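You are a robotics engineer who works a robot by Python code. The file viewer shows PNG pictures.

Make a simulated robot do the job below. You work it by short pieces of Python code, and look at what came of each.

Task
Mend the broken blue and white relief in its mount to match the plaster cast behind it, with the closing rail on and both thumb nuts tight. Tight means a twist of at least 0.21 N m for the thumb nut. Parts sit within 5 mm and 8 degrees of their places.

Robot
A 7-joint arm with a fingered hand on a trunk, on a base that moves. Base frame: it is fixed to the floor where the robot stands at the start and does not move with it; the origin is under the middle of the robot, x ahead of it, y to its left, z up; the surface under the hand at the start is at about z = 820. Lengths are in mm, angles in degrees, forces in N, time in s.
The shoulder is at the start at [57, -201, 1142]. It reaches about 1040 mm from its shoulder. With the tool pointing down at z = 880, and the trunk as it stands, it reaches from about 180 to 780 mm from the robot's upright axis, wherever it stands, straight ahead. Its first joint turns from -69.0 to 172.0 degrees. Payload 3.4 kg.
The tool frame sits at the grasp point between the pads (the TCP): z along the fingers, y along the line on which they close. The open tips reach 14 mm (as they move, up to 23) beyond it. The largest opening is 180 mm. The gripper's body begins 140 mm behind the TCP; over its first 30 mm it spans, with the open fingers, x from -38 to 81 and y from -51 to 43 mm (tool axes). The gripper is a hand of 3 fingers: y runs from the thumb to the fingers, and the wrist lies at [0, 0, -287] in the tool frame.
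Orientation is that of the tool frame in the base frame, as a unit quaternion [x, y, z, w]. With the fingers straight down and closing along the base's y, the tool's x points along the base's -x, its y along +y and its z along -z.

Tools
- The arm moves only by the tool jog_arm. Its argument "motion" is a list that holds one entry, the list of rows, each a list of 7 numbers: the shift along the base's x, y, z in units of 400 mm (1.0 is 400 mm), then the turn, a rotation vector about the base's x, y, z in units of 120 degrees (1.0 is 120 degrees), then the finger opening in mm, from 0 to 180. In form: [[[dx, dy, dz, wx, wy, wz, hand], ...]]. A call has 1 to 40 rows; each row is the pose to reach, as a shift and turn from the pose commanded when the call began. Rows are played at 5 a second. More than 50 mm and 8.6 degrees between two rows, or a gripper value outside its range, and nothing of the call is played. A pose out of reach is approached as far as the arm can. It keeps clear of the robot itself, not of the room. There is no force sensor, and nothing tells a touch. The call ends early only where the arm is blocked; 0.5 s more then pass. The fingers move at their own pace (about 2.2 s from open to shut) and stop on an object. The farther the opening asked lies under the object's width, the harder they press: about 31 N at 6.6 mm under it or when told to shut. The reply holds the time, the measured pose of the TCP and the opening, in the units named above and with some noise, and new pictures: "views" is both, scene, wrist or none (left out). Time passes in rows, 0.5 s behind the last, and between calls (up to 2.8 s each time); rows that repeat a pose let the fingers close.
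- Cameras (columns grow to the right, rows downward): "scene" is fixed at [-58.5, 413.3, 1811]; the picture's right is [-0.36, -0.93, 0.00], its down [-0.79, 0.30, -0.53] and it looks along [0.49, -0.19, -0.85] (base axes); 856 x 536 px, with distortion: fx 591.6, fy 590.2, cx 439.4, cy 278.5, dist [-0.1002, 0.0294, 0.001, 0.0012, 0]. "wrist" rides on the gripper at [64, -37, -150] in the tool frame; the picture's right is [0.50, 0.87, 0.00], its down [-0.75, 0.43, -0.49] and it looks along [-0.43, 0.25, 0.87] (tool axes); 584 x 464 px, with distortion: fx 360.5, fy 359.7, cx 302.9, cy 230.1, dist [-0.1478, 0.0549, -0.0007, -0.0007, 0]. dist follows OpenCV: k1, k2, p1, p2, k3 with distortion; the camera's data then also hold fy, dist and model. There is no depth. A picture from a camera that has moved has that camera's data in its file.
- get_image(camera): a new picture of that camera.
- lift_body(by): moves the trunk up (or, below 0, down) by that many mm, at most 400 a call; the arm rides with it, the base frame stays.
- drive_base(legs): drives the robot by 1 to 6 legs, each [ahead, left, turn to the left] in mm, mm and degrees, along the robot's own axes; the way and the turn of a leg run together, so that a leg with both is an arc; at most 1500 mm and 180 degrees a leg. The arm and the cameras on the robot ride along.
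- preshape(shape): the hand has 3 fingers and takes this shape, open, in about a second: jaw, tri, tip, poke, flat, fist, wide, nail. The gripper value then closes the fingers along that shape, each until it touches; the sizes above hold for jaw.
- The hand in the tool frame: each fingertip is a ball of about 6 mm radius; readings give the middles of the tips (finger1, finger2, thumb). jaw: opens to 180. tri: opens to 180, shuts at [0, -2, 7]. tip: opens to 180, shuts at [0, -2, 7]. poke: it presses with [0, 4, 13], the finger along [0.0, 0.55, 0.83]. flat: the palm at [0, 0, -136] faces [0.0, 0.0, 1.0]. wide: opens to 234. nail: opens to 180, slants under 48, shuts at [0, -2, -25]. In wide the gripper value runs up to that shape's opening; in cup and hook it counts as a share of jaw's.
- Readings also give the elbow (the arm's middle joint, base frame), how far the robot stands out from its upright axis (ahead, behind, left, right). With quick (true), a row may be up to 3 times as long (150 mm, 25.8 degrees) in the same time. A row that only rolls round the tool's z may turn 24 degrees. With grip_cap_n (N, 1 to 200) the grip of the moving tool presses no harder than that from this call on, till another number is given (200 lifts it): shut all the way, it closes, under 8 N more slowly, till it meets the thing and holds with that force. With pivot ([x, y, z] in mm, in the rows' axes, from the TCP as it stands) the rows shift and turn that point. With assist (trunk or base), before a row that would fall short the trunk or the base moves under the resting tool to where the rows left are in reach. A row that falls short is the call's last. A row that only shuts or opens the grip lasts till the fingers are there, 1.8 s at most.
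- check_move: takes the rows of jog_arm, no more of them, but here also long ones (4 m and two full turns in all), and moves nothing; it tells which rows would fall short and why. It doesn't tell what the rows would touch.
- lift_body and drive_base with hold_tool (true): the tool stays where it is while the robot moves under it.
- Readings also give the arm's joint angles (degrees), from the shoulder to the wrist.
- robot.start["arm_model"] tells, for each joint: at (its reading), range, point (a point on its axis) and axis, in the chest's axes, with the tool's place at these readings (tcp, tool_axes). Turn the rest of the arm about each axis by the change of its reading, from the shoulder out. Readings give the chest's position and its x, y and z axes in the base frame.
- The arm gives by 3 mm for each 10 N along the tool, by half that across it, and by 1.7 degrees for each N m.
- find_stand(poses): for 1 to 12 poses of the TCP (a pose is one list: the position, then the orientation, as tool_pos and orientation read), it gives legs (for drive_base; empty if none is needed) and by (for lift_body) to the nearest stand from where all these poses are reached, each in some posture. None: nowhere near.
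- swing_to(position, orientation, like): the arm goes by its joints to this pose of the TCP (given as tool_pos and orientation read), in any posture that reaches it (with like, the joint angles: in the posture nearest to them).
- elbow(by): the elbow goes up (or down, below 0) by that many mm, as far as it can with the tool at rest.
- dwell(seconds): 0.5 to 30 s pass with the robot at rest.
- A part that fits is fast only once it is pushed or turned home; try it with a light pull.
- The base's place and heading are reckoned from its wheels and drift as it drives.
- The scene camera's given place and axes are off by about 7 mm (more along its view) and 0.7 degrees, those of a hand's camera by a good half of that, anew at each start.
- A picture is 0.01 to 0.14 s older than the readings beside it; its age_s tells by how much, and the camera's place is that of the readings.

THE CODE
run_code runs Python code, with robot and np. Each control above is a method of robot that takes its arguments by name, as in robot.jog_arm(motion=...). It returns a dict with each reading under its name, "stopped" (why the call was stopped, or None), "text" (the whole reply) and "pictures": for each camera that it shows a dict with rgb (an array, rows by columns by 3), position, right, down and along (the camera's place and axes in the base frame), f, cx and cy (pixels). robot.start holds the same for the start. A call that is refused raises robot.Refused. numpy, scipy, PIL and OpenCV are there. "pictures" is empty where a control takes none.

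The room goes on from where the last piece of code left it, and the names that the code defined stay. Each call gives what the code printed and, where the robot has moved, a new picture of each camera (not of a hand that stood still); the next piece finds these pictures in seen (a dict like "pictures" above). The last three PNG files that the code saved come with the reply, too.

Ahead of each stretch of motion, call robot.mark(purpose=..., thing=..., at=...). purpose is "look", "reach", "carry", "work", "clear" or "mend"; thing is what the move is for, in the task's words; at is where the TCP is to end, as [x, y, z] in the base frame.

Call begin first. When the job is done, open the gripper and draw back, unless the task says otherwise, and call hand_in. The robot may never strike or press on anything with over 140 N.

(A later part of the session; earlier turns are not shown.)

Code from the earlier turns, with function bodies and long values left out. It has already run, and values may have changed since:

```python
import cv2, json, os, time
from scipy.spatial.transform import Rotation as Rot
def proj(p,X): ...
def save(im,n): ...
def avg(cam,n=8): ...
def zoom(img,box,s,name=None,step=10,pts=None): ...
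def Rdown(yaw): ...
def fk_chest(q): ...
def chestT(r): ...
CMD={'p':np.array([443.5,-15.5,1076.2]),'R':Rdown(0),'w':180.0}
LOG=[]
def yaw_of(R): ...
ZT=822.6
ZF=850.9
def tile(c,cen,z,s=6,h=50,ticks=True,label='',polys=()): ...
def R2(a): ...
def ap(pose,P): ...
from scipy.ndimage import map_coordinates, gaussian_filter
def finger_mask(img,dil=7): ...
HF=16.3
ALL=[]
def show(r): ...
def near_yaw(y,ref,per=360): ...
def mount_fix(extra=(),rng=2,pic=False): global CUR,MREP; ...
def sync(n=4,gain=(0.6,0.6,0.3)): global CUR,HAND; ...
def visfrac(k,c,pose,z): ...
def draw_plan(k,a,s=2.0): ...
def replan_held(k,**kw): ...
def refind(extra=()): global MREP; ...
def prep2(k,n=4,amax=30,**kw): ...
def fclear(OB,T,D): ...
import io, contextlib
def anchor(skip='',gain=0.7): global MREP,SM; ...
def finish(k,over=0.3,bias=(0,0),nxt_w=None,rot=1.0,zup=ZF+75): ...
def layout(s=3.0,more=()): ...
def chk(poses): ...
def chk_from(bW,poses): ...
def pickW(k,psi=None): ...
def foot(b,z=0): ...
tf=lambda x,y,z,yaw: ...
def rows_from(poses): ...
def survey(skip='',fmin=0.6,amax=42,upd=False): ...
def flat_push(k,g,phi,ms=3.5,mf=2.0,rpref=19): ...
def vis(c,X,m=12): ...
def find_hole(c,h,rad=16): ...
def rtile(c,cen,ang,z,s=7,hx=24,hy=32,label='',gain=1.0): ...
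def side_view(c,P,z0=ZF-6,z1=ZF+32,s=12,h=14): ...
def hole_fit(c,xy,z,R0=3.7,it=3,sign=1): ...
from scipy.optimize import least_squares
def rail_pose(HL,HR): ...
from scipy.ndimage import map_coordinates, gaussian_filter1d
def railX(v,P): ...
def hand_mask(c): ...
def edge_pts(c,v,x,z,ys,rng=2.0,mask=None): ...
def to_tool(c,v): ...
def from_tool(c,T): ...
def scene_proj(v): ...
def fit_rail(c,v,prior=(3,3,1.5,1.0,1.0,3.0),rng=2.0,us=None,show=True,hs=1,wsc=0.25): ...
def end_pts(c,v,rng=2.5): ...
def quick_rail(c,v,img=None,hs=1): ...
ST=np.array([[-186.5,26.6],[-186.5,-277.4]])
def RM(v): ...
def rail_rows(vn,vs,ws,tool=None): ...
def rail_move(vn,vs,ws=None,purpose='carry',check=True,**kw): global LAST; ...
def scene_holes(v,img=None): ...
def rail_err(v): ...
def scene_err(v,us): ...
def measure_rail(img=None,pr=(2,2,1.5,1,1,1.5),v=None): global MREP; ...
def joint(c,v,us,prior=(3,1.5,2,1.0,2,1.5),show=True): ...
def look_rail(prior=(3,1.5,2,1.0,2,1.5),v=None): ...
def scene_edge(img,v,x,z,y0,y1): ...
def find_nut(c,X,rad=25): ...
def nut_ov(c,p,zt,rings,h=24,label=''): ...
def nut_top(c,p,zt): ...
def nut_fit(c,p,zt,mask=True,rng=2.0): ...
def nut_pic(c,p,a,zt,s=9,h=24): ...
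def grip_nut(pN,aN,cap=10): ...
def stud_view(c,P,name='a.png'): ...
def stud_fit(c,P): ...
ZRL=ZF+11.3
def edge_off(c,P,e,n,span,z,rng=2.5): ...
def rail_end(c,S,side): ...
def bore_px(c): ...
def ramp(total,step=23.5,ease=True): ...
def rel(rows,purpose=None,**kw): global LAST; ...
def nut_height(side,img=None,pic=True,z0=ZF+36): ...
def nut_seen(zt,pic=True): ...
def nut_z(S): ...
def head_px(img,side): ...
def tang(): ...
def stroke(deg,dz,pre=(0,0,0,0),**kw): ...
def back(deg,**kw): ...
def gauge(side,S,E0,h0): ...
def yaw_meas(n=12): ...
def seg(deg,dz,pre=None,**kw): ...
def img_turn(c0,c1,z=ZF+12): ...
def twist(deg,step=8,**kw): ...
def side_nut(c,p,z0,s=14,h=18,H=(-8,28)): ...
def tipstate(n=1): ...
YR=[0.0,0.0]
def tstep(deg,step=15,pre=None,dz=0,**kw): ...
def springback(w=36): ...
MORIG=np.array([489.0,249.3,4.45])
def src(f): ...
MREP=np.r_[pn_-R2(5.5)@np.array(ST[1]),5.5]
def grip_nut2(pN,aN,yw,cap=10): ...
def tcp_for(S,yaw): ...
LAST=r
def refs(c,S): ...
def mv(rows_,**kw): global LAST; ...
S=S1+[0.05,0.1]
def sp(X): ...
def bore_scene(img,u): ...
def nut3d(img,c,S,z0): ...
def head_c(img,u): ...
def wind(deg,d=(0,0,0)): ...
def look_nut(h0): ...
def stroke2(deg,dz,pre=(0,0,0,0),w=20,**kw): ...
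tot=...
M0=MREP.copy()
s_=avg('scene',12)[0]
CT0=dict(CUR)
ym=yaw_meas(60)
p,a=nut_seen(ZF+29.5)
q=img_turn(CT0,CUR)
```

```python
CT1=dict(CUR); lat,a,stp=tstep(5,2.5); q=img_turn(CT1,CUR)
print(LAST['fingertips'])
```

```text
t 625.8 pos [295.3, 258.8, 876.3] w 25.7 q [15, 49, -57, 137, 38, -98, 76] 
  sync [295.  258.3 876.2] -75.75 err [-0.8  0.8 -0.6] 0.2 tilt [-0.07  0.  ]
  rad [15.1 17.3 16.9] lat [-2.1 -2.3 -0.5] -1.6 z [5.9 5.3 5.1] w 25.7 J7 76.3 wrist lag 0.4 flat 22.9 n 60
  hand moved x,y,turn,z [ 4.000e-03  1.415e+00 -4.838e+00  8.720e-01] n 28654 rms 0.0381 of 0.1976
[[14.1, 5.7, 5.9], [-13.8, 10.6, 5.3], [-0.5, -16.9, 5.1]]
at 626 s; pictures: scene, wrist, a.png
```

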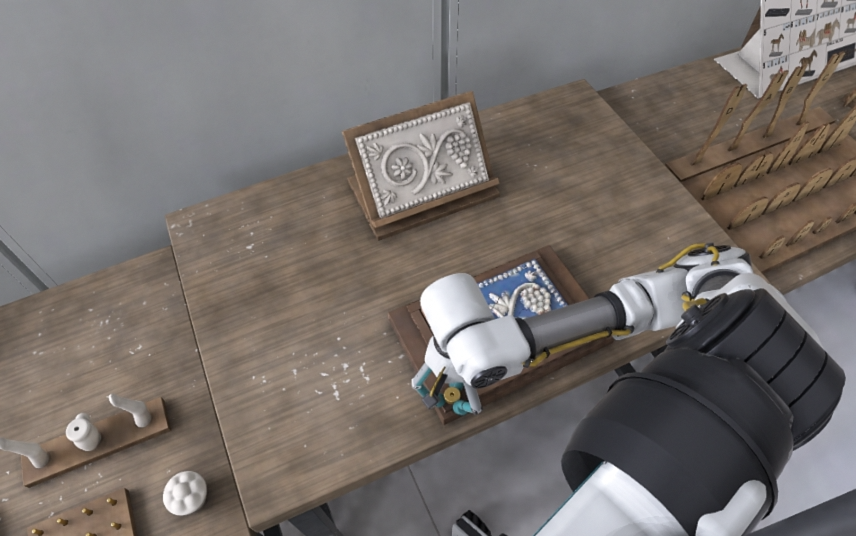

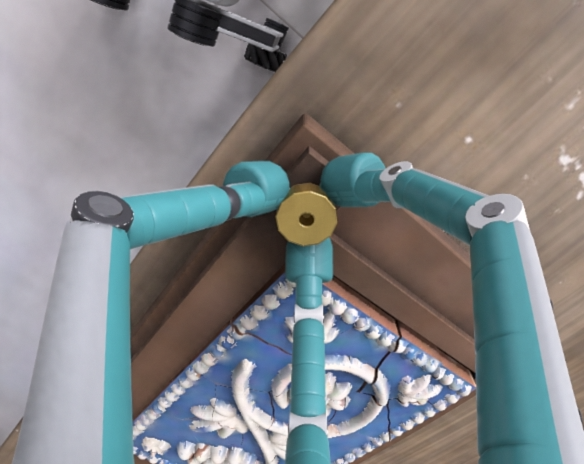

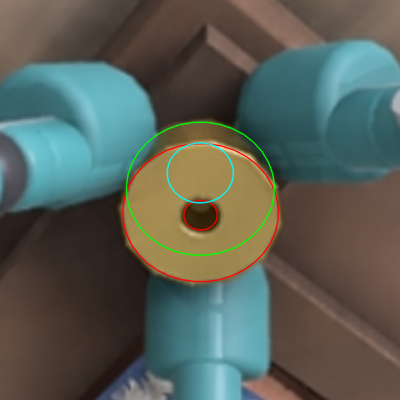

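```python
def img_turn2(c0,c1,q0=(0,0,0),z=ZF+12):
    """as img_turn, with a first guess, the tilt free and the relief's own height"""
    pf=c0['tool'][0]; m=(finger_mask(c0['rgb'],14)|finger_mask(c1['rgb'],14)).astype(np.uint8)
    for poly in ([(40,170),(150,170),(150,463),(0,463),(0,300)],[(440,170),(583,170),(583,463),(440,463)],[(260,160),(355,160),(355,463),(260,463)],[(360,150),(500,170),(500,260),(360,220)]): cv2.fillPoly(m,[np.array(poly)],1)
    g0,g1=[gaussian_filter(np.log(c['rgb'].astype(float).sum(2)+30),0.9) for c in (c0,c1)]; g0,g1=[g-gaussian_filter(g,6) for g in (g0,g1)]
    X,Y=np.meshgrid(np.arange(-240,160,1.2),np.arange(-305,260,1.2)); M=np.c_[X.ravel(),Y.ravel()]; x,y=M.T
    zz=np.where((x>-168)&(x<-2)&(y>-248)&(y<-6),ZF+HF+1.5,np.where((x>-205)&(x<-168)&(y>-300)&(y<49),ZRL,np.where((x>-212)&(x<56)&(y>-307)&(y<57),np.nan,np.where((y>85)|(x>130),ZT,np.nan))))
    P=np.c_[ap(MREP,M),zz]; P=P[np.isfinite(zz)]; d=P-c0['position']; P=P[d@c0['along']>0.68*np.linalg.norm(d,axis=1)]
    def mvp(q,P):
        Rr=Rot.from_rotvec(np.radians([q[4],q[5],q[2]])).as_matrix(); return (P-pf-[q[0],q[1],q[3]])@Rr+pf
    qq=np.r_[q0,0,0,0].astype(float)
    for Q in (P,None):
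        u=proj(c0,P if Q is not None else mvp(qq,P)); ok=(u[:,0]>10)&(u[:,0]<573)&(u[:,1]>10)&(u[:,1]<453); P,u=P[ok],u[ok]; P=P[m[u[:,1].astype(int),u[:,0].astype(int)]==0]
    u=proj(c0,P); f0=map_coordinates(g0,[u[:,1],u[:,0]],order=1)
    def res(q):
        w=proj(c0,mvp(q,P)); return np.r_[map_coordinates(g1,[w[:,1],w[:,0]],order=1,mode='nearest')-f0,q[4:]*0.3]
    o=least_squares(res,qq,loss='soft_l1',f_scale=0.03,x_scale=[1,1,0.3,1,0.3,0.3],jac=lambda q:np.stack([(res(q+e)-res(q-e))/(2*e.sum()) for e in np.diag([.1,.1,.05,.1,.03,.03])],1))
    print('  hand moved x,y,turn,z,tilts',o.x.round(3),'n',len(P),'rms',np.sqrt(np.mean(o.fun**2)).round(4),'of',np.std(f0).round(4)); return o.x
CT2=dict(CUR); CT2['rgb']=avg('wrist',14)[0]['rgb']
q1=img_turn2(CT0,CT1,(-0.4,0.1,-11.7)); q2=img_turn2(CT1,CT2,(0,1,-4.85)); q3=img_turn2(CT0,CT2,(-0.4,1.1,-16.6))
print('lags',q1[2]+12,q1[2]+q2[2]+17,q3[2]+17,'by readings',yaw_meas(100)-YR[1]-YR[0])
```

```text
hand moved x,y,turn,z,tilts [ -0.682  -0.054 -11.455  -0.707   0.034   0.234] n 12532 rms 0.0272 of 0.1376
  hand moved x,y,turn,z,tilts [-0.032  1.202 -4.85   0.011 -0.103 -0.26 ] n 18076 rms 0.0216 of 0.1395
  hand moved x,y,turn,z,tilts [ -0.666   1.125 -16.316  -0.764  -0.064  -0.023] n 10123 rms 0.0285 of 0.1287
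lags 0.5452654585794345 0.695058339265195 0.6842390472405242 by readings 0.3994833188274427
at 626 s; pictures: none, as the robot has not moved
```

```python
lat,a,stp=tstep(2.5,2.5); CT3=dict(CUR); CT3['rgb']=avg('wrist',14)[0]['rgb']; q=img_turn2(CT2,CT3,(0,0.3,-2.4)); print(LAST['fingertips'])
rad,lat,tz=tipstate()
if np.abs(lat).max()<6 and tz.min()>3:
    y0=yaw_meas(60); rel([(0,0,0,0,38)]*2,'clear'); y1=yaw_meas(60); sync(14); q=img_turn2(CT3,CUR,(0,0,-0.4))
    print('spring-back by readings',round(y1-y0,3),'by picture',round(q[2],3),'N m',round(-q[2]/1.7,3)); p,a=nut_seen(ZF+29.5)
```

```text
t 626.6 pos [296.4, 259.3, 875.1] w 25.6 q [14, 49, -56, 137, 38, -98, 78] 
  sync [295.5 259.1 875.9] -78.08 err [ 0.8  1.3 -0.9] 0.3 tilt [-0.18  0.17]
  rad [14.7 17.3 15.2] lat [-3.1 -2.3 -0.3] -1.9 z [6.3 5.3 5.1] w 25.6 J7 78.3 wrist lag 0.61 flat 22.8 n 57
  hand moved x,y,turn,z,tilts [-0.085  0.624 -2.368  0.093  0.043  0.026] n 20195 rms 0.021 of 0.139
[[14.3, 4.7, 6.3], [-13.8, 10.6, 5.3], [-0.3, -15.2, 5.1]]
t 628.1 pos [296.2, 258.1, 875.8] w 38.7 q [14, 49, -56, 137, 38, -98, 79] 
  sync [295.6 258.8 875.9] -78.24 err [ 0.1 -0.4  0.1] -0.3 tilt [-0.19  0.08]
  hand moved x,y,turn,z,tilts [ 0.473 -0.963 -0.274  0.815 -0.005  0.035] n 21550 rms 0.0215 of 0.1386
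spring-back by readings -0.374 by picture -0.274 N m 0.161
  nut - tcp [ 0.35 -0.72] along view 0.77 sideways -0.22 flat 23.0 vs fingers 11.3 r 13.59 n 101 bore [-0.05  0.02]
at 628 s; pictures: scene, wrist, a.png
```

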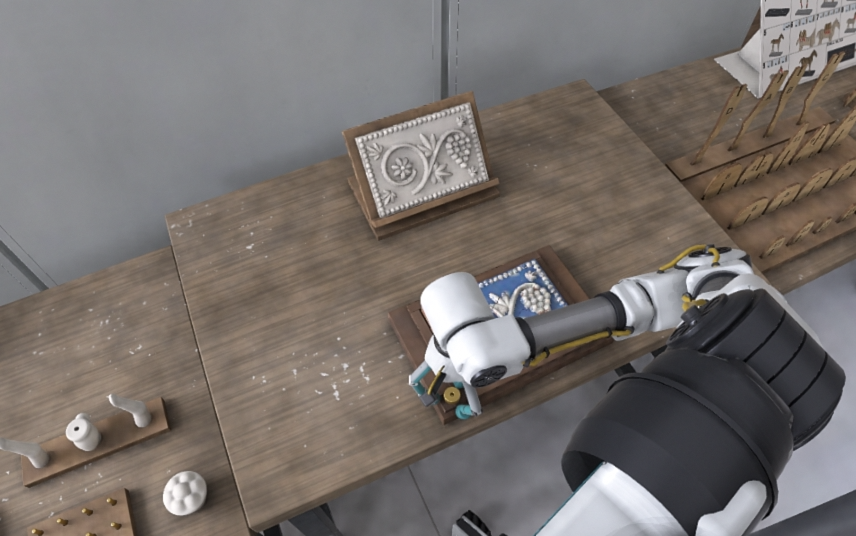

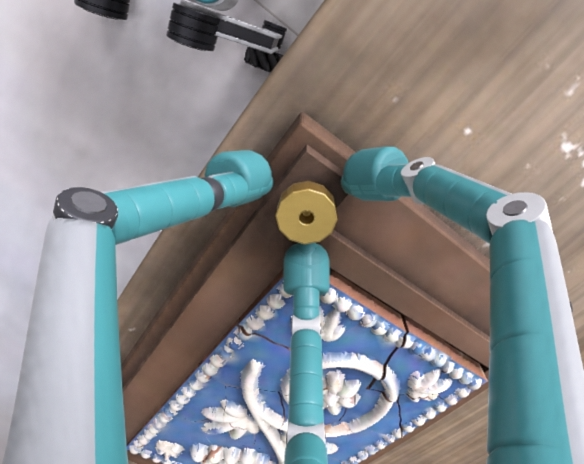

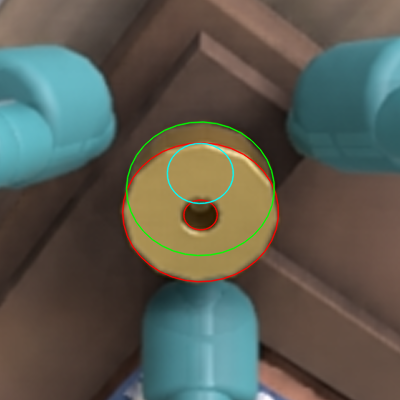

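```python
for r in LOG[-6:]:
    T=chestT(r)@fk_chest(np.array(r['joint angles'])); print(r['time_s'],r['joint angles'],round(yaw_of(T[:3,:3]),2),r['width'],r['fingertips'])
print()
for r in LOG:
    if 516<r['time_s']<546:
        T=chestT(r)@fk_chest(np.array(r['joint angles'])); F=np.array(r['fingertips']); a0=np.radians([30,150,270]); E=np.c_[np.cos(a0),np.sin(a0)]
        print(r['time_s'],r['joint angles'],round(yaw_of(T[:3,:3]),2),r['width'],r['tool_pos'],(F[:,1]*E[:,0]-F[:,0]*E[:,1]).round(1),(F[:,:2]*E).sum(1).round(1))
```

```text
620.6 [15.2, 49.6, -57.1, 137.7, 39.1, -98.6, 76.9] -75.8 22.9 [[17.3, 8.5, 6.6], [-13.8, -3.5, 5.2], [0.2, -13.2, 4.3]]
622.6 [17.8, 51.1, -60.4, 137.2, 39.5, -96.0, 61.5] -59.07 37.2 [[21.6, 12.2, 7.1], [-22.5, 12.6, 7.0], [0.6, -24.8, 7.2]]
624.8 [15.6, 49.8, -58.0, 137.0, 38.8, -97.3, 71.9] -70.76 26.3 [[15.6, 7.2, 6.1], [-13.8, 10.6, 5.3], [-0.1, -16.0, 6.0]]
625.8 [14.7, 49.1, -57.1, 137.0, 37.9, -98.0, 76.3] -75.66 25.7 [[14.1, 5.7, 5.9], [-13.8, 10.6, 5.3], [-0.5, -16.9, 5.1]]
626.6 [14.3, 48.9, -56.5, 137.0, 37.9, -98.2, 78.3] -77.99 25.6 [[14.3, 4.7, 6.3], [-13.8, 10.6, 5.3], [-0.3, -15.2, 5.1]]
628.1 [14.3, 49.0, -56.4, 137.0, 38.0, -98.3, 78.6] -78.37 38.7 [[22.6, 12.6, 7.0], [-21.6, 12.4, 7.1], [-0.4, -25.0, 6.8]]

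516.5 [20.8, 100.3, -78.2, 133.1, 50.0, -44.3, -168.2] 151.14 37.6 [322.6, -41.4, 879.5] [0.3 0.4 0. ] [25.6 25.3 24.4]
519.1 [28.9, 100.2, -84.5, 133.4, 51.4, -46.3, -60.0] 41.13 23.9 [325.7, -42.3, 880.6] [ 0.5 -2.1 -0.2] [16.3 16.3 15.9]
520.9 [37.0, 99.8, -91.9, 133.2, 51.4, -47.5, 49.0] -68.85 24.5 [325.3, -43.4, 878.8] [-1.9 -3.6 -0.6] [18.2 15.9 16.8]
522.1 [37.9, 99.8, -92.7, 133.2, 51.6, -47.7, 72.4] -92.49 24.5 [324.8, -43.7, 878.8] [-1.8 -3.1 -0.5] [16.3 14.7 16.1]
523.3 [39.7, 99.7, -94.1, 133.4, 52.2, -47.7, 116.6] -137.1 21.9 [322.0, -39.0, 878.7] [ 1.1 15.6  0. ] [17.4  0.5 13. ]
524.7 [41.7, 100.4, -95.4, 133.5, 52.4, -48.4, 162.0] 176.79 0.0 [326.8, -45.4, 884.6] [13.4  9.5 -0.2] [-17.7  -8.3 -12.2]
526.1 [42.4, 103.8, -92.6, 137.1, 56.0, -50.5, 159.7] 177.11 43.7 [323.4, -41.8, 913.8] [-0.5 -0.   0.3] [27.9 28.2 27.8]
529.6 [3.8, 102.8, -66.2, 133.4, 45.9, -38.9, -137.5] 125.51 37.4 [313.4, -46.3, 880.0] [-0.3  0.1 -0.3] [24.2 24.9 25.1]
531.8 [8.5, 102.5, -70.5, 133.9, 45.7, -39.9, -98.1] 85.59 25.5 [310.1, -45.9, 881.6] [-3.5 -5.9  0. ] [17.5 13.7 18.5]
533.4 [8.5, 102.5, -70.5, 133.9, 45.9, -39.8, -98.0] 85.33 37.3 [309.7, -45.7, 881.6] [-0.3 -0.3 -0.5] [24.1 23.4 23.8]
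535.8 [10.6, 102.2, -71.9, 133.9, 46.6, -40.4, -95.3] 81.85 27.1 [309.7, -43.8, 881.2] [-4.3 -6.5 -0.3] [18.  13.  16.7]
537.1 [11.5, 102.7, -72.6, 133.9, 46.4, -41.0, -87.6] 74.05 20.0 [315.4, -54.1, 880.9] [ 1.1 15.9  0.4] [13.7 -1.1 10.7]
538.6 [11.4, 102.4, -72.6, 133.9, 46.9, -40.5, -88.2] 74.34 43.2 [311.2, -45.5, 882.3] [ 0.1 -0.6 -0.6] [26.8 27.4 27.4]
539.6 [11.2, 101.6, -72.7, 133.5, 46.2, -40.6, -87.8] 74.42 33.2 [310.3, -44.3, 876.5] [ 0.3 -0.6  0.3] [22.9 24.  22.7]
541.8 [12.5, 101.4, -74.0, 133.4, 45.8, -40.9, -73.9] 60.56 25.9 [311.5, -45.8, 876.0] [-3.5 -4.2  0.2] [17.2 14.9 15.3]
542.8 [13.1, 101.4, -74.3, 133.5, 46.1, -41.2, -68.6] 55.01 25.9 [311.2, -46.3, 876.2] [-3.  -3.5  0.2] [16.8 16.6 15.3]
543.8 [13.9, 101.3, -74.3, 133.8, 46.3, -41.7, -62.1] 48.55 15.3 [316.6, -40.7, 879.6] [12.5 10.4 -0.2] [-6.8 12.4 14.9]
545.7 [14.4, 107.6, -71.6, 138.6, 52.2, -41.9, -64.8] 48.38 48.8 [311.7, -43.8, 921.3] [-1.1 -0.7  0. ] [32.4 31.4 30.2]
at 628 s; pictures: none, as the robot has not moved
```

```python
def fkyaw(r=None):
    r=r or LAST; return near_yaw(yaw_of((chestT(r)@fk_chest(np.array(r['joint angles'])))[:3,:3]),CMD['yaw'])
yfree=fkyaw(); d=(-0.15,-0.55); print(yfree)
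rws=[(d[0]*0.5,d[1]*0.5,0,7,36),(*d,0,14,34),(*d,0,19.5,32),(*d,0,19.5,20),(*d,0,19.5,20)]+[(*d,0,19.5-x,20) for x in (4,8,12,15.5,19)]
r=rel(rws,'work',grip_cap_n=31); yc_=yfree+0.5
print('net lag',round(fkyaw()-yc_,2),'by camera readings',round(yaw_meas(40)-yc_,2)); sync(12); print(tipstate(),LAST['width']); p,a=nut_seen(ZF+29.5); CU1=dict(CUR)
```

```text
-78.36593176788297
t 631.4 pos [294.2, 257.6, 875.5] w 23.7 q [15, 49, -57, 137, 38, -98, 78] 
net lag -0.15 by camera readings -0.12
  sync [294.6 257.9 875.8] -77.89 err [-1.3 -0.6 -0.3] -0.2 tilt [-0.32  0.13]
(array([16.4, 16.4, 15.3]), array([-3.2, -3.6, -0.1]), array([6.3, 6.7, 5.9])) 23.7
  nut - tcp [ 1.75 -0.49] along view 1.54 sideways 0.97 flat 23.0 vs fingers 10.9 r 13.68 n 56 bore [0.07 0.02]
at 631 s; pictures: scene, wrist, a.png
```

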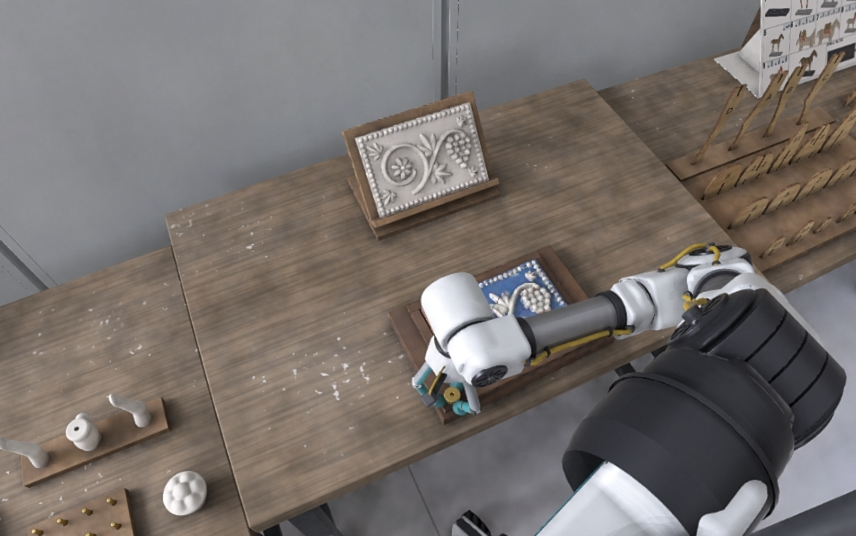

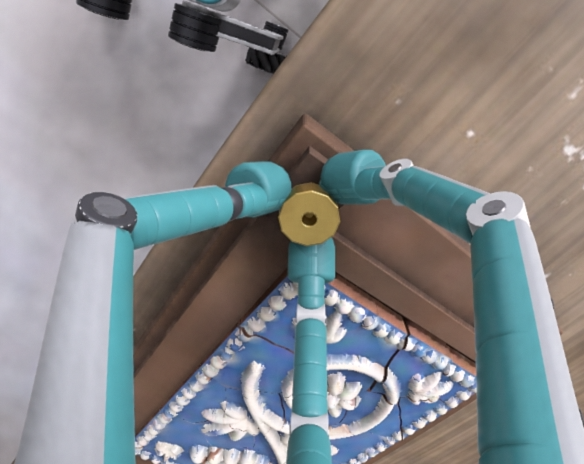

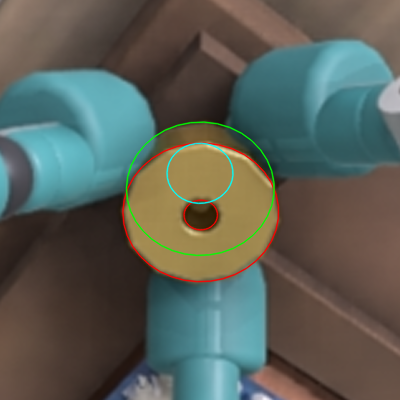

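```python
r=robot.dwell(seconds=1.5); LOG.append(r); LAST=r; show(r); print(tipstate(),'net lag',round(fkyaw()-yc_,2),r['joint angles'])
c_=dict(CUR); c_['rgb']=avg('wrist',12)[0]['rgb']; q=img_turn2(CU1,c_)
keep=(CUR,MREP.copy()); MREP=MORIG.copy(); res_=[]
for i,cc in enumerate(ALL):
    pf=cc['tool'][0]
    if i<132 or pf[1]>-20 or pf[0]<300 or pf[2]<870: continue
    try:
        CUR=cc; zt=ZF+29
        h=hole_fit(cc,nut_top(cc,find_nut(cc,np.r_[pf[:2],zt],40),zt),zt,3.2); p_,a_=nut_fit(cc,h,zt)
        MREP=np.r_[p_-R2(MREP[2])@np.array(ST[1]),MREP[2]]
        with contextlib.redirect_stdout(io.StringIO()): refind(); mount_fix()
        print(i,pf.round(1),round(yaw_of(cc['tool'][1]),1),'flat',round(a_,1),'n',nut_fit.n,'rms',round(nut_fit.rms,2),'mount',MREP.round(1),'flat in mount',round((a_-MREP[2])%30,1))
    except Exception as ex: print(i,'fail',ex)
CUR,MREP=keep
```

```text
t 632.9 pos [295.0, 259.1, 875.4] w 23.8 q [15, 49, -57, 137, 38, -98, 78] 
(array([15.3, 17.5, 15.3]), array([-1.9, -1.9, -0.1]), array([5.5, 7.5, 5.9])) net lag 0.18 [14.6, 49.3, -56.9, 137.0, 38.3, -97.7, 78.2]
  hand moved x,y,turn,z,tilts [-0.248  1.224  0.262  0.354  0.15   0.02 ] n 21733 rms 0.0197 of 0.1391
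132 [324.5 -42.3 880.3] 41.1 flat 22.1 n 52 rms 0.03 mount [494.  249.2   4.6] flat in mount 17.5
133 [324.7 -43.  879.7] -68.9 flat 12.5 n 51 rms 0.05 mount [493.1 248.9   4.2] flat in mount 8.3
134 [324.6 -43.5 879.5] -92.6 flat 18.6 n 52 rms 0.04 mount [488.8 248.3   4.2] flat in mount 14.4
code26:5: RuntimeWarning: overflow encountered in cast
  uv=proj(c,Wd).astype(np.float32); d=Wd-c['position']; uv[d@c['along']<0.5*np.linalg.norm(d,axis=-1)]=-100
135 [323.2 -39.  879.7] -137.3 flat 6.7 n 50 rms 0.03 mount [488.7 251.5   4.3] flat in mount 2.4
136 [326.8 -45.8 884. ] 176.8 flat 29.3 n 90 rms 0.49 mount [486.  238.8   2.3] flat in mount 27.0
137 [322.9 -41.7 913.8] 176.9 flat 5.1 n 120 rms 0.13 mount [486.5 237.1   1.5] flat in mount 3.6
138 [313.3 -46.5 880.2] 125.4 flat 5.4 n 104 rms 0.04 mount [487.1 238.1   2. ] flat in mount 3.4
139 [310.2 -46.1 881.2] 85.6 flat 5.1 n 57 rms 0.04 mount [485.7 238.9   2.3] flat in mount 2.8
140 [309.6 -46.1 881.3] 85.5 flat 5.3 n 111 rms 0.04 mount [484.6 239.1   2.3] flat in mount 3.0
141 [310.2 -45.1 881.1] 81.7 flat 4.7 n 54 rms 0.04 mount [484.5 237.7   2.5] flat in mount 2.2
142 [314.6 -54.4 881.2] 74.0 flat 5.3 n 43 rms 0.04 mount [486.3 238.3   2.2] flat in mount 3.1
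143 [310.9 -46.3 881.4] 74.2 flat 5.3 n 120 rms 0.03 mount [486.7 238.5   1.8] flat in mount 3.5
144 [310.6 -45.1 877. ] 74.3 flat 5.5 n 101 rms 0.05 mount [485.5 237.9   2.1] flat in mount 3.4
145 [311.1 -45.6 876.6] 60.5 flat 5.5 n 54 rms 0.04 mount [487.5 238.5   1.6] flat in mount 3.9
146 [311.1 -46.  876.5] 55.1 flat 5.2 n 54 rms 0.04 mount [484.6 238.7   2.4] flat in mount 2.8
147 [317.1 -39.3 880. ] 48.5 flat 3.6 n 76 rms 0.07 mount [485.8 232.7   0.5] flat in mount 3.1
148 [311.4 -44.4 923.4] 48.4 flat 2.0 n 92 rms 0.04 mount [464.3 201.1  -1.9] flat in mount 3.9
149 [311.4 -44.4 923. ] 48.4 flat 2.0 n 92 rms 0.05 mount [464.4 201.   -1.9] flat in mount 3.9
at 633 s; pictures: scene, wrist
```

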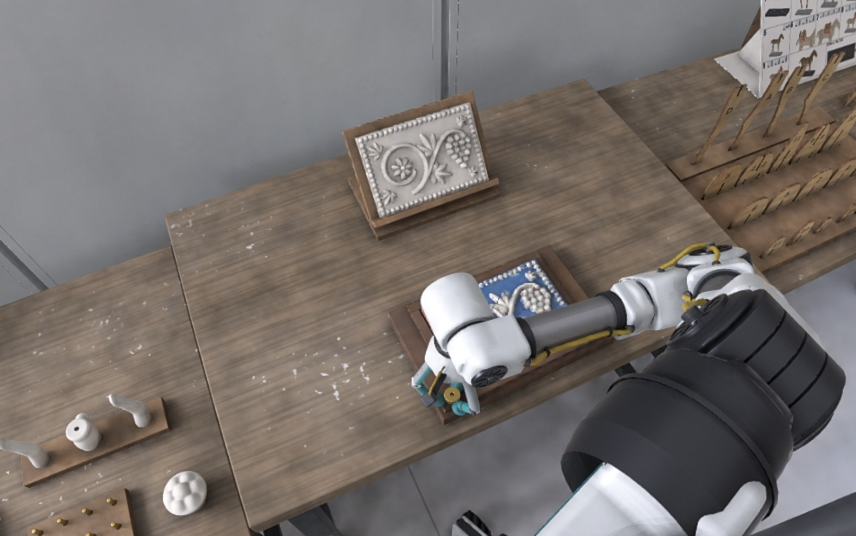

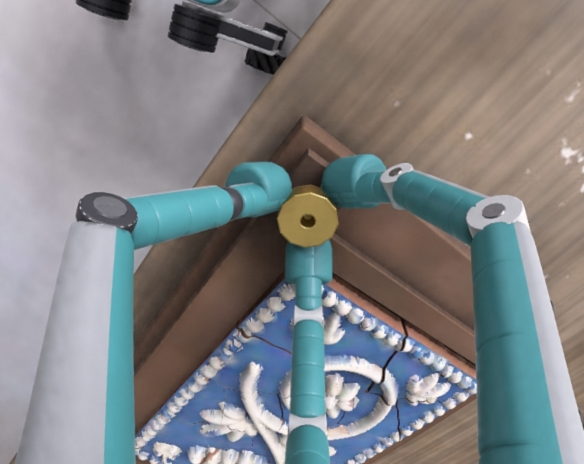

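```python
print(LOG[-2]['joint angles'],LOG[-1]['joint angles'])
CMD['p']=np.array([295.45,258.25,875.9]); CMD['yaw']=-77.87; CMD['R']=Rdown(-77.87)
rel([(0,0,0,0,36),(0,0,2.5,7,36),(0,0,5.3,13.9,34)],'work'); sync(12); print(tipstate(),fkyaw())
p,a=nut_seen(ZF+29.5); print(CUR['tool'][0][2]-ZF); CV0=dict(CUR); yv0=fkyaw()
# centre by the pictures: the nut against the three open pads
print(proj(CUR,np.r_[p,ZF+29.5][None]))
```

```text
[14.6, 49.2, -56.9, 136.9, 38.3, -97.9, 78.5] [14.6, 49.3, -56.9, 137.0, 38.3, -97.7, 78.2]
t 634.8 pos [296.4, 258.0, 880.6] w 33.1 q [17, 51, -59, 138, 40, -97, 66] 
  sync [295.7 258.2 881.2] -64.16 err [ 0.5 -0.1  0.2] -0.3 tilt [-0.27  0.09]
(array([23. , 23. , 24.7]), array([0.1, 0.1, 0.5]), array([7.5, 8.4, 8.1])) -64.23453326879633
  nut - tcp [0.3  0.07] along view 0.21 sideways 0.23 flat 23.0 vs fingers -2.8 r 13.6 n 106 bore [-0.03  0.01]
30.34936321406019
[[307.2009412  210.81633894]]
at 635 s; pictures: scene, wrist, a.png
```

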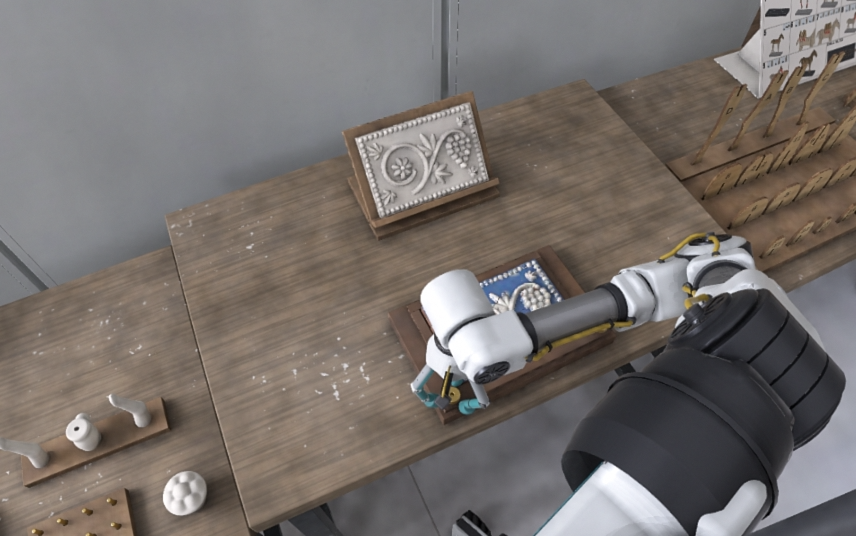

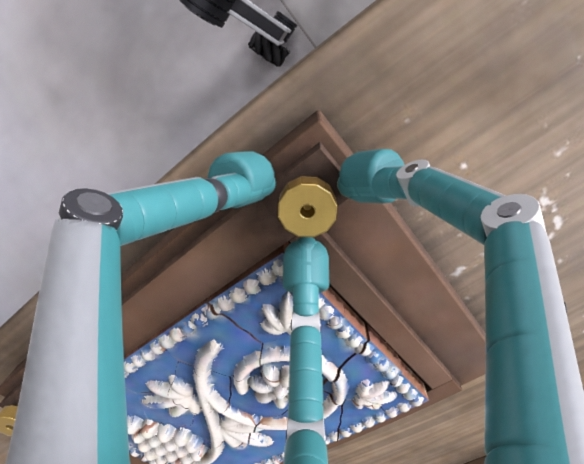

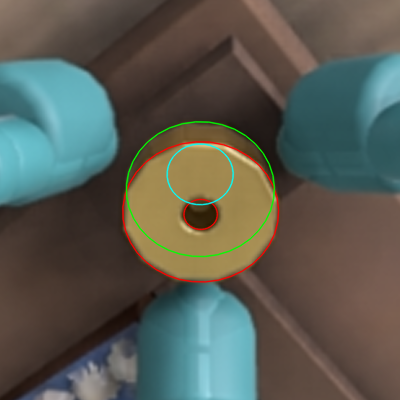

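```python
u=np.array([np.cos(np.radians(100)),np.sin(np.radians(100))])
rws=[(0,0,0,0,20)]*3+[(*(u*3*x/30),0,-x,20) for x in (12,24,30)]
r=rel(rws,'work',grip_cap_n=35,quick=True); pcm=CMD['p'].copy(); ycm=CMD['yaw']
print(r['joint angles'],'yaw lag',round(fkyaw()-(yv0+0.25-30),2),tipstate(),r['width'],r['fingertips'])
sync(12); CV1=dict(CUR); p,a=nut_seen(ZF+29.5); CMD.update(p=pcm,yaw=ycm,R=Rdown(ycm))
```

```text
t 636.8 pos [295.0, 260.8, 880.9] w 23.2 q [12, 47, -53, 137, 37, -101, 93] 
[12.0, 46.8, -53.2, 137.3, 37.2, -101.2, 92.8] yaw lag -0.13 (array([14.4, 17.3, 15. ]), array([-4.9, -4.6, -0.1]), array([6.1, 7.1, 5.9])) 23.2 [[14.9, 3.0, 6.1], [-12.7, 12.6, 7.1], [-0.1, -15.0, 5.9]]
  sync [294.9 260.5 881.1] -94.12 err [-0.5 -1.1 -0.6] 0.1 tilt [-0.24 -0.16]
  nut - tcp [ 0.96 -2.07] along view 2.28 sideways -0.04 flat 22.4 vs fingers -3.5 r 13.65 n 53 bore [0.07 0.03]
at 637 s; pictures: scene, wrist, a.png
```

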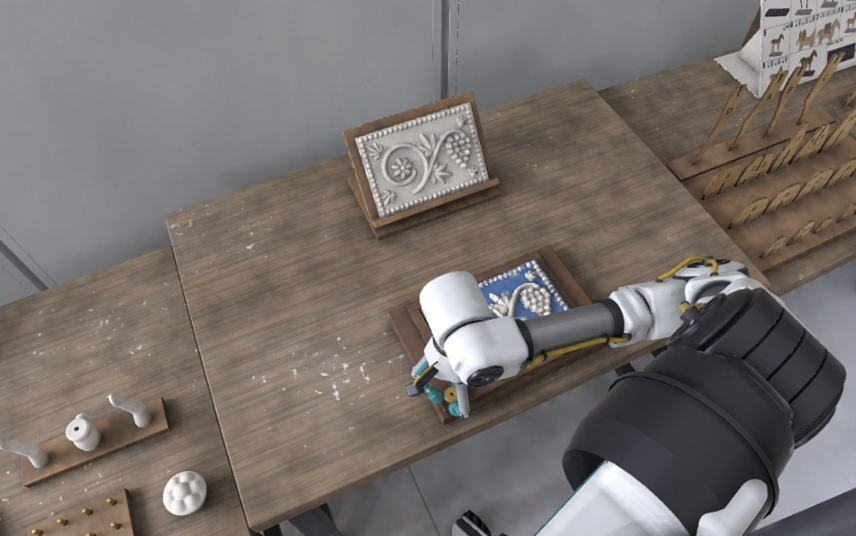

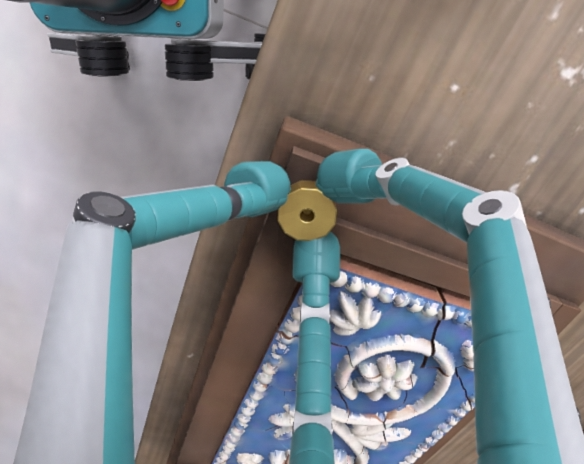

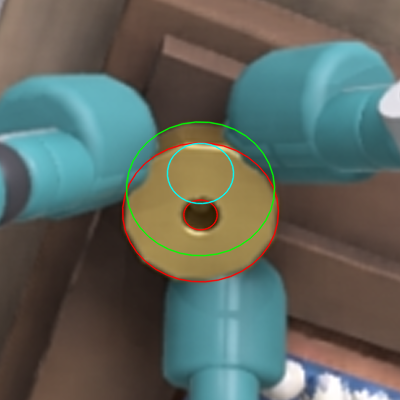

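```python
r=robot.dwell(seconds=0.8); LOG.append(r); LAST=r; show(r); print(r['joint angles'],'yaw lag',round(fkyaw()-(yv0+0.25-30),2),tipstate(),r['width'])
CV2=dict(CV1); CV2['rgb']=avg('wrist',12)[0]['rgb']; q=img_turn2(CV1,CV2)
```

```text
t 637.6 pos [294.8, 260.7, 880.2] w 24.1 q [12, 47, -53, 137, 37, -101, 92] 
[12.1, 46.7, -53.3, 137.2, 37.1, -101.1, 92.5] yaw lag 0.18 (array([15. , 18.3, 15. ]), array([-1.7, -2. , -0.1]), array([5.7, 7.5, 5.9])) 24.1
  hand moved x,y,turn,z,tilts [ 0.267  1.567  0.375  0.027  0.091 -0.092] n 20761 rms 0.0241 of 0.1363
at 638 s; pictures: scene, wrist
```

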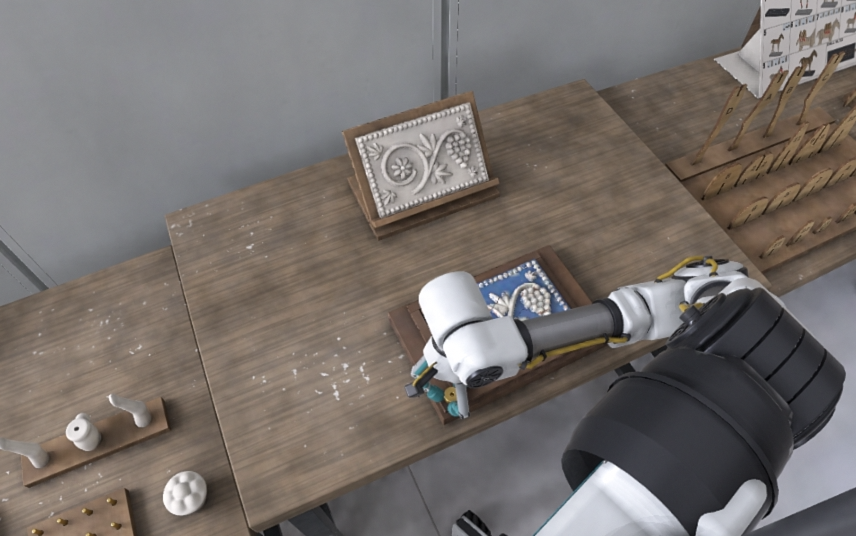

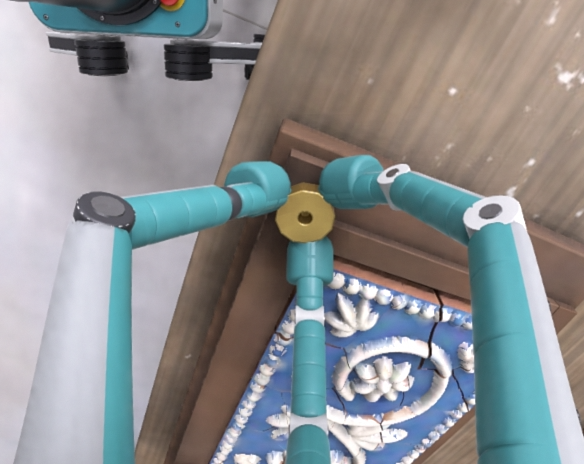

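```python
def fy(r): return yaw_of((chestT(r)@fk_chest(np.array(r['joint angles'])))[:3,:3])
cmdy={558.5:130,561.6:111.47-0.0,565.3:128}
prev=None
for r in LOG:
    if r['time_s']>556:
        y=fy(r); print(r['time_s'],r['joint angles'],round(y,2),'' if prev is None else round((y-prev+180)%360-180,2),r['width']); prev=y
# earlier unloaded cases: a turn, followed by a call without a turn
print()
Y=[fy(r) if 'joint angles' in r else np.nan for r in LOG]; n=0
for i in range(2,len(LOG)):
    d1=(Y[i-1]-Y[i-2]+180)%360-180; d2=(Y[i]-Y[i-1]+180)%360-180
    if abs(d1)>8 and abs(d2)<0.9: print(LOG[i]['time_s'],'turn',round(d1,1),'then',round(d2,2),'J7',LOG[i-1]['joint angles'][6],LOG[i]['joint angles'][6],'w',LOG[i-1]['width'],LOG[i]['width'],'moved',np.round(np.array(LOG[i]['tool_pos'])-LOG[i-1]['tool_pos']))
```

```text
558.5 [57.2, 21.7, -66.5, 64.9, 58.6, -85.5, -160.6] 129.81  45.2
561.6 [54.8, 18.6, -65.2, 58.7, 55.1, -82.3, -145.2] 111.5 -18.31 24.5
565.3 [27.5, 55.1, -66.4, 143.6, 45.7, -97.2, -118.8] 128.03 16.53 23.8
567.1 [32.2, 56.2, -74.1, 140.4, 44.9, -91.5, -155.6] 165.74 37.71 24.7
568.3 [31.8, 56.2, -74.4, 139.8, 44.2, -90.9, -155.8] 165.65 -0.09 24.9
569.9 [31.8, 56.4, -74.4, 139.8, 44.1, -90.6, -155.9] 165.65 -0.0 25.0
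570.8 [32.0, 56.4, -74.3, 140.2, 44.6, -91.1, -155.6] 165.58 -0.07 24.9
571.5 [31.8, 56.8, -74.4, 140.2, 44.3, -90.7, -155.8] 165.61 0.03 24.9
572.5 [31.4, 56.4, -74.8, 139.5, 43.6, -90.3, -155.9] 165.62 0.01 24.9
578.5 [0.0, 34.8, -38.0, 136.4, 28.8, -110.4, 137.7] -152.02 42.36 22.4
583.2 [51.9, 58.1, -98.1, 139.0, 45.4, -80.5, -160.5] 178.02 -29.95 38.4
588.2 [0.7, 36.3, -39.2, 136.6, 29.5, -109.4, 137.9] -150.92 31.05 26.5
593.0 [52.6, 58.2, -98.9, 138.8, 45.5, -79.9, -162.1] 179.65 -29.43 38.5
597.9 [1.4, 36.6, -39.7, 136.5, 30.1, -109.4, 138.2] -150.67 29.68 24.6
602.6 [52.4, 58.0, -98.9, 138.8, 45.3, -80.2, -161.8] 179.54 -29.79 39.8
607.8 [1.4, 37.4, -40.1, 136.5, 30.6, -108.6, 138.7] -150.71 29.75 26.4
612.5 [52.9, 58.1, -99.8, 138.5, 45.1, -79.5, -161.5] 179.28 -30.01 37.2
615.7 [32.8, 56.2, -77.3, 138.1, 42.9, -88.7, -25.4] 35.45 -143.82 24.4
616.8 [28.9, 55.2, -72.8, 138.0, 42.3, -90.6, -2.0] 10.32 -25.13 24.5
617.6 [24.7, 54.0, -68.2, 137.9, 41.2, -92.5, 20.9] -14.51 -24.84 24.6
618.6 [21.7, 52.7, -64.5, 137.8, 40.7, -94.6, 44.4] -39.64 -25.13 24.3
619.5 [19.2, 51.7, -61.7, 137.7, 39.9, -95.8, 56.9] -53.53 -13.89 25.0
620.6 [15.2, 49.6, -57.1, 137.7, 39.1, -98.6, 76.9] -75.8 -22.27 22.9
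622.6 [17.8, 51.1, -60.4, 137.2, 39.5, -96.0, 61.5] -59.07 16.72 37.2
624.8 [15.6, 49.8, -58.0, 137.0, 38.8, -97.3, 71.9] -70.76 -11.69 26.3
625.8 [14.7, 49.1, -57.1, 137.0, 37.9, -98.0, 76.3] -75.66 -4.9 25.7
626.6 [14.3, 48.9, -56.5, 137.0, 37.9, -98.2, 78.3] -77.99 -2.33 25.6
628.1 [14.3, 49.0, -56.4, 137.0, 38.0, -98.3, 78.6] -78.37 -0.37 38.7
631.4 [14.6, 49.2, -56.9, 136.9, 38.3, -97.9, 78.5] -78.01 0.35 23.7
632.9 [14.6, 49.3, -56.9, 137.0, 38.3, -97.7, 78.2] -77.68 0.33 23.8
634.8 [17.2, 50.7, -59.2, 137.7, 39.7, -97.1, 66.4] -64.23 13.45 33.1
636.8 [12.0, 46.8, -53.2, 137.3, 37.2, -101.2, 92.8] -94.11 -29.88 23.2
637.6 [12.1, 46.7, -53.3, 137.2, 37.1, -101.1, 92.5] -93.8 0.31 24.1

10.6 turn 89.9 then -0.17 J7 -71.1 -40.8 w 179.7 179.7 moved [-13. 270.  51.]
25.0 turn -20.3 then -0.86 J7 -39.7 -21.2 w 179.7 179.7 moved [  3. -14.  -0.]
41.8 turn -32.8 then -0.05 J7 87.9 88.7 w 31.2 30.5 moved [ 0. -2.  1.]
49.3 turn 52.6 then -0.5 J7 40.2 38.4 w 13.6 15.8 moved [ 24.  29. -31.]
58.2 turn -34.6 then -0.42 J7 96.3 95.1 w 91.0 53.1 moved [ -2.   1. -53.]
64.4 turn 88.7 then 0.54 J7 -35.2 -34.6 w 53.4 62.4 moved [ -2.   4. -31.]
71.1 turn 56.9 then 0.82 J7 -91.1 -92.7 w 40.0 58.1 moved [-3. -1. 55.]
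78.3 turn -23.8 then 0.03 J7 -49.0 -46.1 w 90.0 91.5 moved [-30.  32. -50.]
88.1 turn 92.3 then 0.45 J7 -115.9 -116.1 w 55.6 65.7 moved [  0.   5. -34.]
101.8 turn -116.7 then -0.36 J7 -82.6 -85.9 w 76.2 39.0 moved [  1.  -3. -53.]
115.0 turn -26.9 then -0.01 J7 143.9 144.3 w 39.8 79.0 moved [-6.  3. 57.]
121.8 turn 53.4 then 0.52 J7 111.8 108.1 w 89.6 50.8 moved [  1.   2. -51.]
129.6 turn 140.3 then 0.43 J7 -44.9 -45.0 w 50.7 59.0 moved [ -1.   0. -32.]
141.1 turn -45.2 then 0.04 J7 -103.1 -103.9 w 49.1 29.4 moved [  3.   1. -52.]
146.7 turn 10.3 then 0.05 J7 -67.6 -67.9 w 30.3 43.0 moved [  3.   2. -31.]
163.9 turn -121.4 then 0.11 J7 -28.9 -25.5 w 91.2 52.4 moved [ -1.  -0. -50.]
170.2 turn -57.7 then -0.12 J7 93.7 93.2 w 52.9 63.0 moved [ -2.  -1. -35.]
177.1 turn 50.8 then -0.9 J7 46.6 47.8 w 41.5 79.7 moved [ 0. -0. 57.]
184.9 turn -55.5 then -0.36 J7 0.4 -3.5 w 83.2 44.6 moved [ -3.  -2. -50.]
193.5 turn 177.1 then 0.03 J7 -64.9 -65.0 w 44.6 54.6 moved [ -2.  -3. -33.]
206.5 turn -105.9 then 0.05 J7 15.7 12.8 w 79.3 38.5 moved [  1.  -1. -53.]
212.9 turn 131.4 then -0.56 J7 -102.1 -101.4 w 38.9 47.8 moved [ -2.  -1. -33.]
219.2 turn -18.2 then -0.08 J7 -85.3 -85.3 w 21.9 74.8 moved [ 4.  0. 58.]
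225.0 turn -62.0 then -0.02 J7 -68.8 -66.7 w 80.5 41.2 moved [  2.   4. -51.]
243.8 turn -34.5 then 0.4 J7 -127.1 -132.1 w 88.0 48.5 moved [  1.  -1. -52.]
279.6 turn 130.5 then 0.5 J7 -11.6 -19.0 w 84.5 44.8 moved [  0.   4. -52.]
286.5 turn 99.4 then 0.58 J7 -20.3 -17.4 w 43.9 55.4 moved [ -2.  -1. -35.]
298.8 turn 11.9 then 0.48 J7 -125.0 -123.7 w 72.7 43.5 moved [  3.   3. -50.]
304.0 turn 29.4 then -0.51 J7 -100.9 -96.4 w 43.1 52.3 moved [  0.   2. -36.]
318.2 turn -36.1 then -0.12 J7 -12.6 -14.8 w 73.4 39.8 moved [ -2.  -1. -48.]
331.2 turn -21.2 then 0.06 J7 -77.2 -83.2 w 22.4 71.5 moved [-2.  0. 56.]
338.3 turn 50.5 then -0.02 J7 -132.7 -136.3 w 77.3 44.7 moved [ -1.  -0. -50.]
345.1 turn -71.8 then 0.59 J7 -62.8 -58.8 w 43.4 53.9 moved [ -0.   2. -30.]
351.0 turn 10.7 then -0.06 J7 -67.8 -75.3 w 22.8 75.8 moved [-3. -3. 56.]
358.1 turn 30.8 then -0.12 J7 -75.5 -77.1 w 87.3 51.2 moved [  1.   1. -53.]
379.8 turn 62.1 then -0.57 J7 -154.7 -152.4 w 88.6 50.7 moved [  2.  -0. -51.]
400.4 turn 50.7 then -0.49 J7 -135.7 -138.6 w 74.3 39.5 moved [  1.   2. -51.]
407.2 turn -74.8 then 0.02 J7 18.6 17.3 w 37.9 52.5 moved [  0.   1. -31.]
413.4 turn 22.7 then 0.55 J7 -0.6 2.1 w 31.1 68.5 moved [ 4. -2. 56.]
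420.0 turn -81.4 then 0.01 J7 40.6 36.8 w 64.0 29.0 moved [ -1.  -4. -88.]
436.2 turn 121.4 then -0.08 J7 -79.8 -80.8 w 64.5 31.3 moved [  2.   1. -26.]
442.7 turn 17.2 then 0.53 J7 -51.4 -51.7 w 32.5 32.3 moved [ 1. -3. -6.]
464.4 turn 20.3 then -0.09 J7 -105.9 -156.7 w 24.4 24.4 moved [-0.  7. -2.]
526.1 turn -46.1 then 0.32 J7 162.0 159.7 w 0.0 43.7 moved [-3.  4. 29.]
533.4 turn -39.9 then -0.25 J7 -98.1 -98.0 w 25.5 37.3 moved [-0.  0.  0.]
568.3 turn 37.7 then -0.09 J7 -155.6 -155.8 w 24.7 24.9 moved [ 0.  1. -4.]
637.6 turn -29.9 then 0.31 J7 92.8 92.5 w 23.2 24.1 moved [-0. -0. -1.]
at 638 s; pictures: none, as the robot has not moved
```

```python
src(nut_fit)
def nut_ang(c,p,a,zt):
    """angle of each visible flat by a line fit; returns the mean deviation from a"""
    f=c['rgb'].astype(float); yel=gaussian_filter((f[...,0]+f[...,1])/2-f[...,2],0.5); m=finger_mask(c['rgb'],3); out={}; rr=np.arange(12,15.2,0.04); ts=np.linspace(-2.6,2.6,14)
    vd=p-c['position'][:2]; vd/=np.linalg.norm(vd)
    for k in range(12):
        an=np.radians(a+30*k); n=np.array([np.cos(an),np.sin(an)]); t=np.array([-n[1],n[0]])
        if n@vd<-0.15: continue
        X=p+ts[:,None,None]*t+rr[None,:,None]*n; uv=proj(c,np.concatenate([X,np.full(X.shape[:2]+(1,),zt)],-1))
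        if m[uv[...,1].round().astype(int),uv[...,0].round().astype(int)].any(): continue
        v=map_coordinates(yel,[uv[...,1],uv[...,0]],order=3); g=-np.gradient(gaussian_filter1d(v,4,axis=1),axis=1); g=np.clip(g-0.4*g.max(1,keepdims=True),0,None); r_=(g*rr).sum(1)/g.sum(1)
        out[k]=round(-np.degrees(np.polyfit(ts,r_,1)[0]),1)
    return out
for nm,cc in (('T0',CT0),('T1',CT1),('T2',CT2),('T3',CT3),('U1',CU1),('Udw',c_),('V0',CV0),('V1',CV1),('V2',CV2)):
    zt=ZF+29.5; h=hole_fit(cc,nut_top(cc,cc['tool'][0][:2],zt),zt,3.2); p_,a_=nut_fit(cc,h,zt); print(nm,round(a_,2),nut_fit.n,round(nut_fit.rms,3),nut_ang(cc,p_,23,zt))
```

```text
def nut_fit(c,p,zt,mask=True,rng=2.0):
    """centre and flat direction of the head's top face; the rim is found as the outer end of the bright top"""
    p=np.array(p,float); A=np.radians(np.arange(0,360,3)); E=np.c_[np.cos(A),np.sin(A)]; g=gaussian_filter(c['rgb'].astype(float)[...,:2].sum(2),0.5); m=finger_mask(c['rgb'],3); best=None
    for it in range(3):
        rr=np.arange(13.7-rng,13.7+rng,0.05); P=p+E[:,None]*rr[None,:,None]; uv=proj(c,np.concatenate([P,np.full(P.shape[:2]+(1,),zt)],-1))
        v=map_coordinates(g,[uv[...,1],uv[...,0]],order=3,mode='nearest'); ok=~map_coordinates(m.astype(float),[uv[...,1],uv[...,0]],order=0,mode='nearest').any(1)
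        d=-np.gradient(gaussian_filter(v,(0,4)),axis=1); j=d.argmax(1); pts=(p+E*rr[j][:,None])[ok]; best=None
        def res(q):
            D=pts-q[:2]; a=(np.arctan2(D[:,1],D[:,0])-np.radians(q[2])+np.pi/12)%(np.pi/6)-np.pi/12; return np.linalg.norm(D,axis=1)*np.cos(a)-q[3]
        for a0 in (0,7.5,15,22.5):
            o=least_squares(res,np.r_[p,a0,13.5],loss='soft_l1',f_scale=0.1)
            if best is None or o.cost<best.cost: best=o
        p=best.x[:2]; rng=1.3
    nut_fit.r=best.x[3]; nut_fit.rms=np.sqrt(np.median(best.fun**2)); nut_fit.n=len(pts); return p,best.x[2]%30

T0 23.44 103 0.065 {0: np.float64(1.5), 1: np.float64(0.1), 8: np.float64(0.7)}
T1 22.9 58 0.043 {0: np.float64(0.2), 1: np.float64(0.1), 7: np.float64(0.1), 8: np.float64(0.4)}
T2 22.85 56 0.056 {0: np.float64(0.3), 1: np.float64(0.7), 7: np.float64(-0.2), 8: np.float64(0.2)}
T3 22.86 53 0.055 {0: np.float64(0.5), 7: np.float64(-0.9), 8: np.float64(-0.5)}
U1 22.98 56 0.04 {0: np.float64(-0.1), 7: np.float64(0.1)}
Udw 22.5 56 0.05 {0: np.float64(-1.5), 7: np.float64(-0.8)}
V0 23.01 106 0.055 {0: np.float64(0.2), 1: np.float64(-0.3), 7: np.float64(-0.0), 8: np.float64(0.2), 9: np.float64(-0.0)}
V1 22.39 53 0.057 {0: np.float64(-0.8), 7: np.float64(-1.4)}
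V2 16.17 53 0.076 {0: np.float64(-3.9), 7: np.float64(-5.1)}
at 638 s; pictures: none, as the robot has not moved
```

```python
pcm=CMD['p'].copy(); ycm=CMD['yaw']; sync(16); CMD.update(p=pcm,yaw=ycm,R=Rdown(ycm)); CV2=dict(CUR)
ims=[]
for nm,cc in (('V0',CV0),('V1',CV1),('V2',CV2)):
    zt=ZF+29.5; h=hole_fit(cc,nut_top(cc,cc['tool'][0][:2],zt),zt,3.2); p_,a_=nut_fit(cc,h,zt); print(nm,p_.round(2),round(a_,2),nut_fit.n,round(nut_fit.rms,3))
    A=np.radians(23+15+np.arange(12)*30); t=tile(cc,p_,zt,s=11,h=21,label=nm)
    for an in A: cv2.circle(t,(int(round(231-np.sin(an)*15*11)),int(round(231-np.cos(an)*15*11))),3,(255,0,0),-1)
    ims.append(t)
save(np.hstack(ims),'a.png')
```

```text
sync [294.7 261.  881.1] -93.89 err [-0.8 -0.3 -0.6] 0.4 tilt [-0.23  0.06]
V0 [296.03 258.26] 23.01 106 0.055
V1 [295.88 258.42] 22.39 53 0.057
V2 [295.42 257.38] 16.27 53 0.062
at 638 s; pictures: a.png
```

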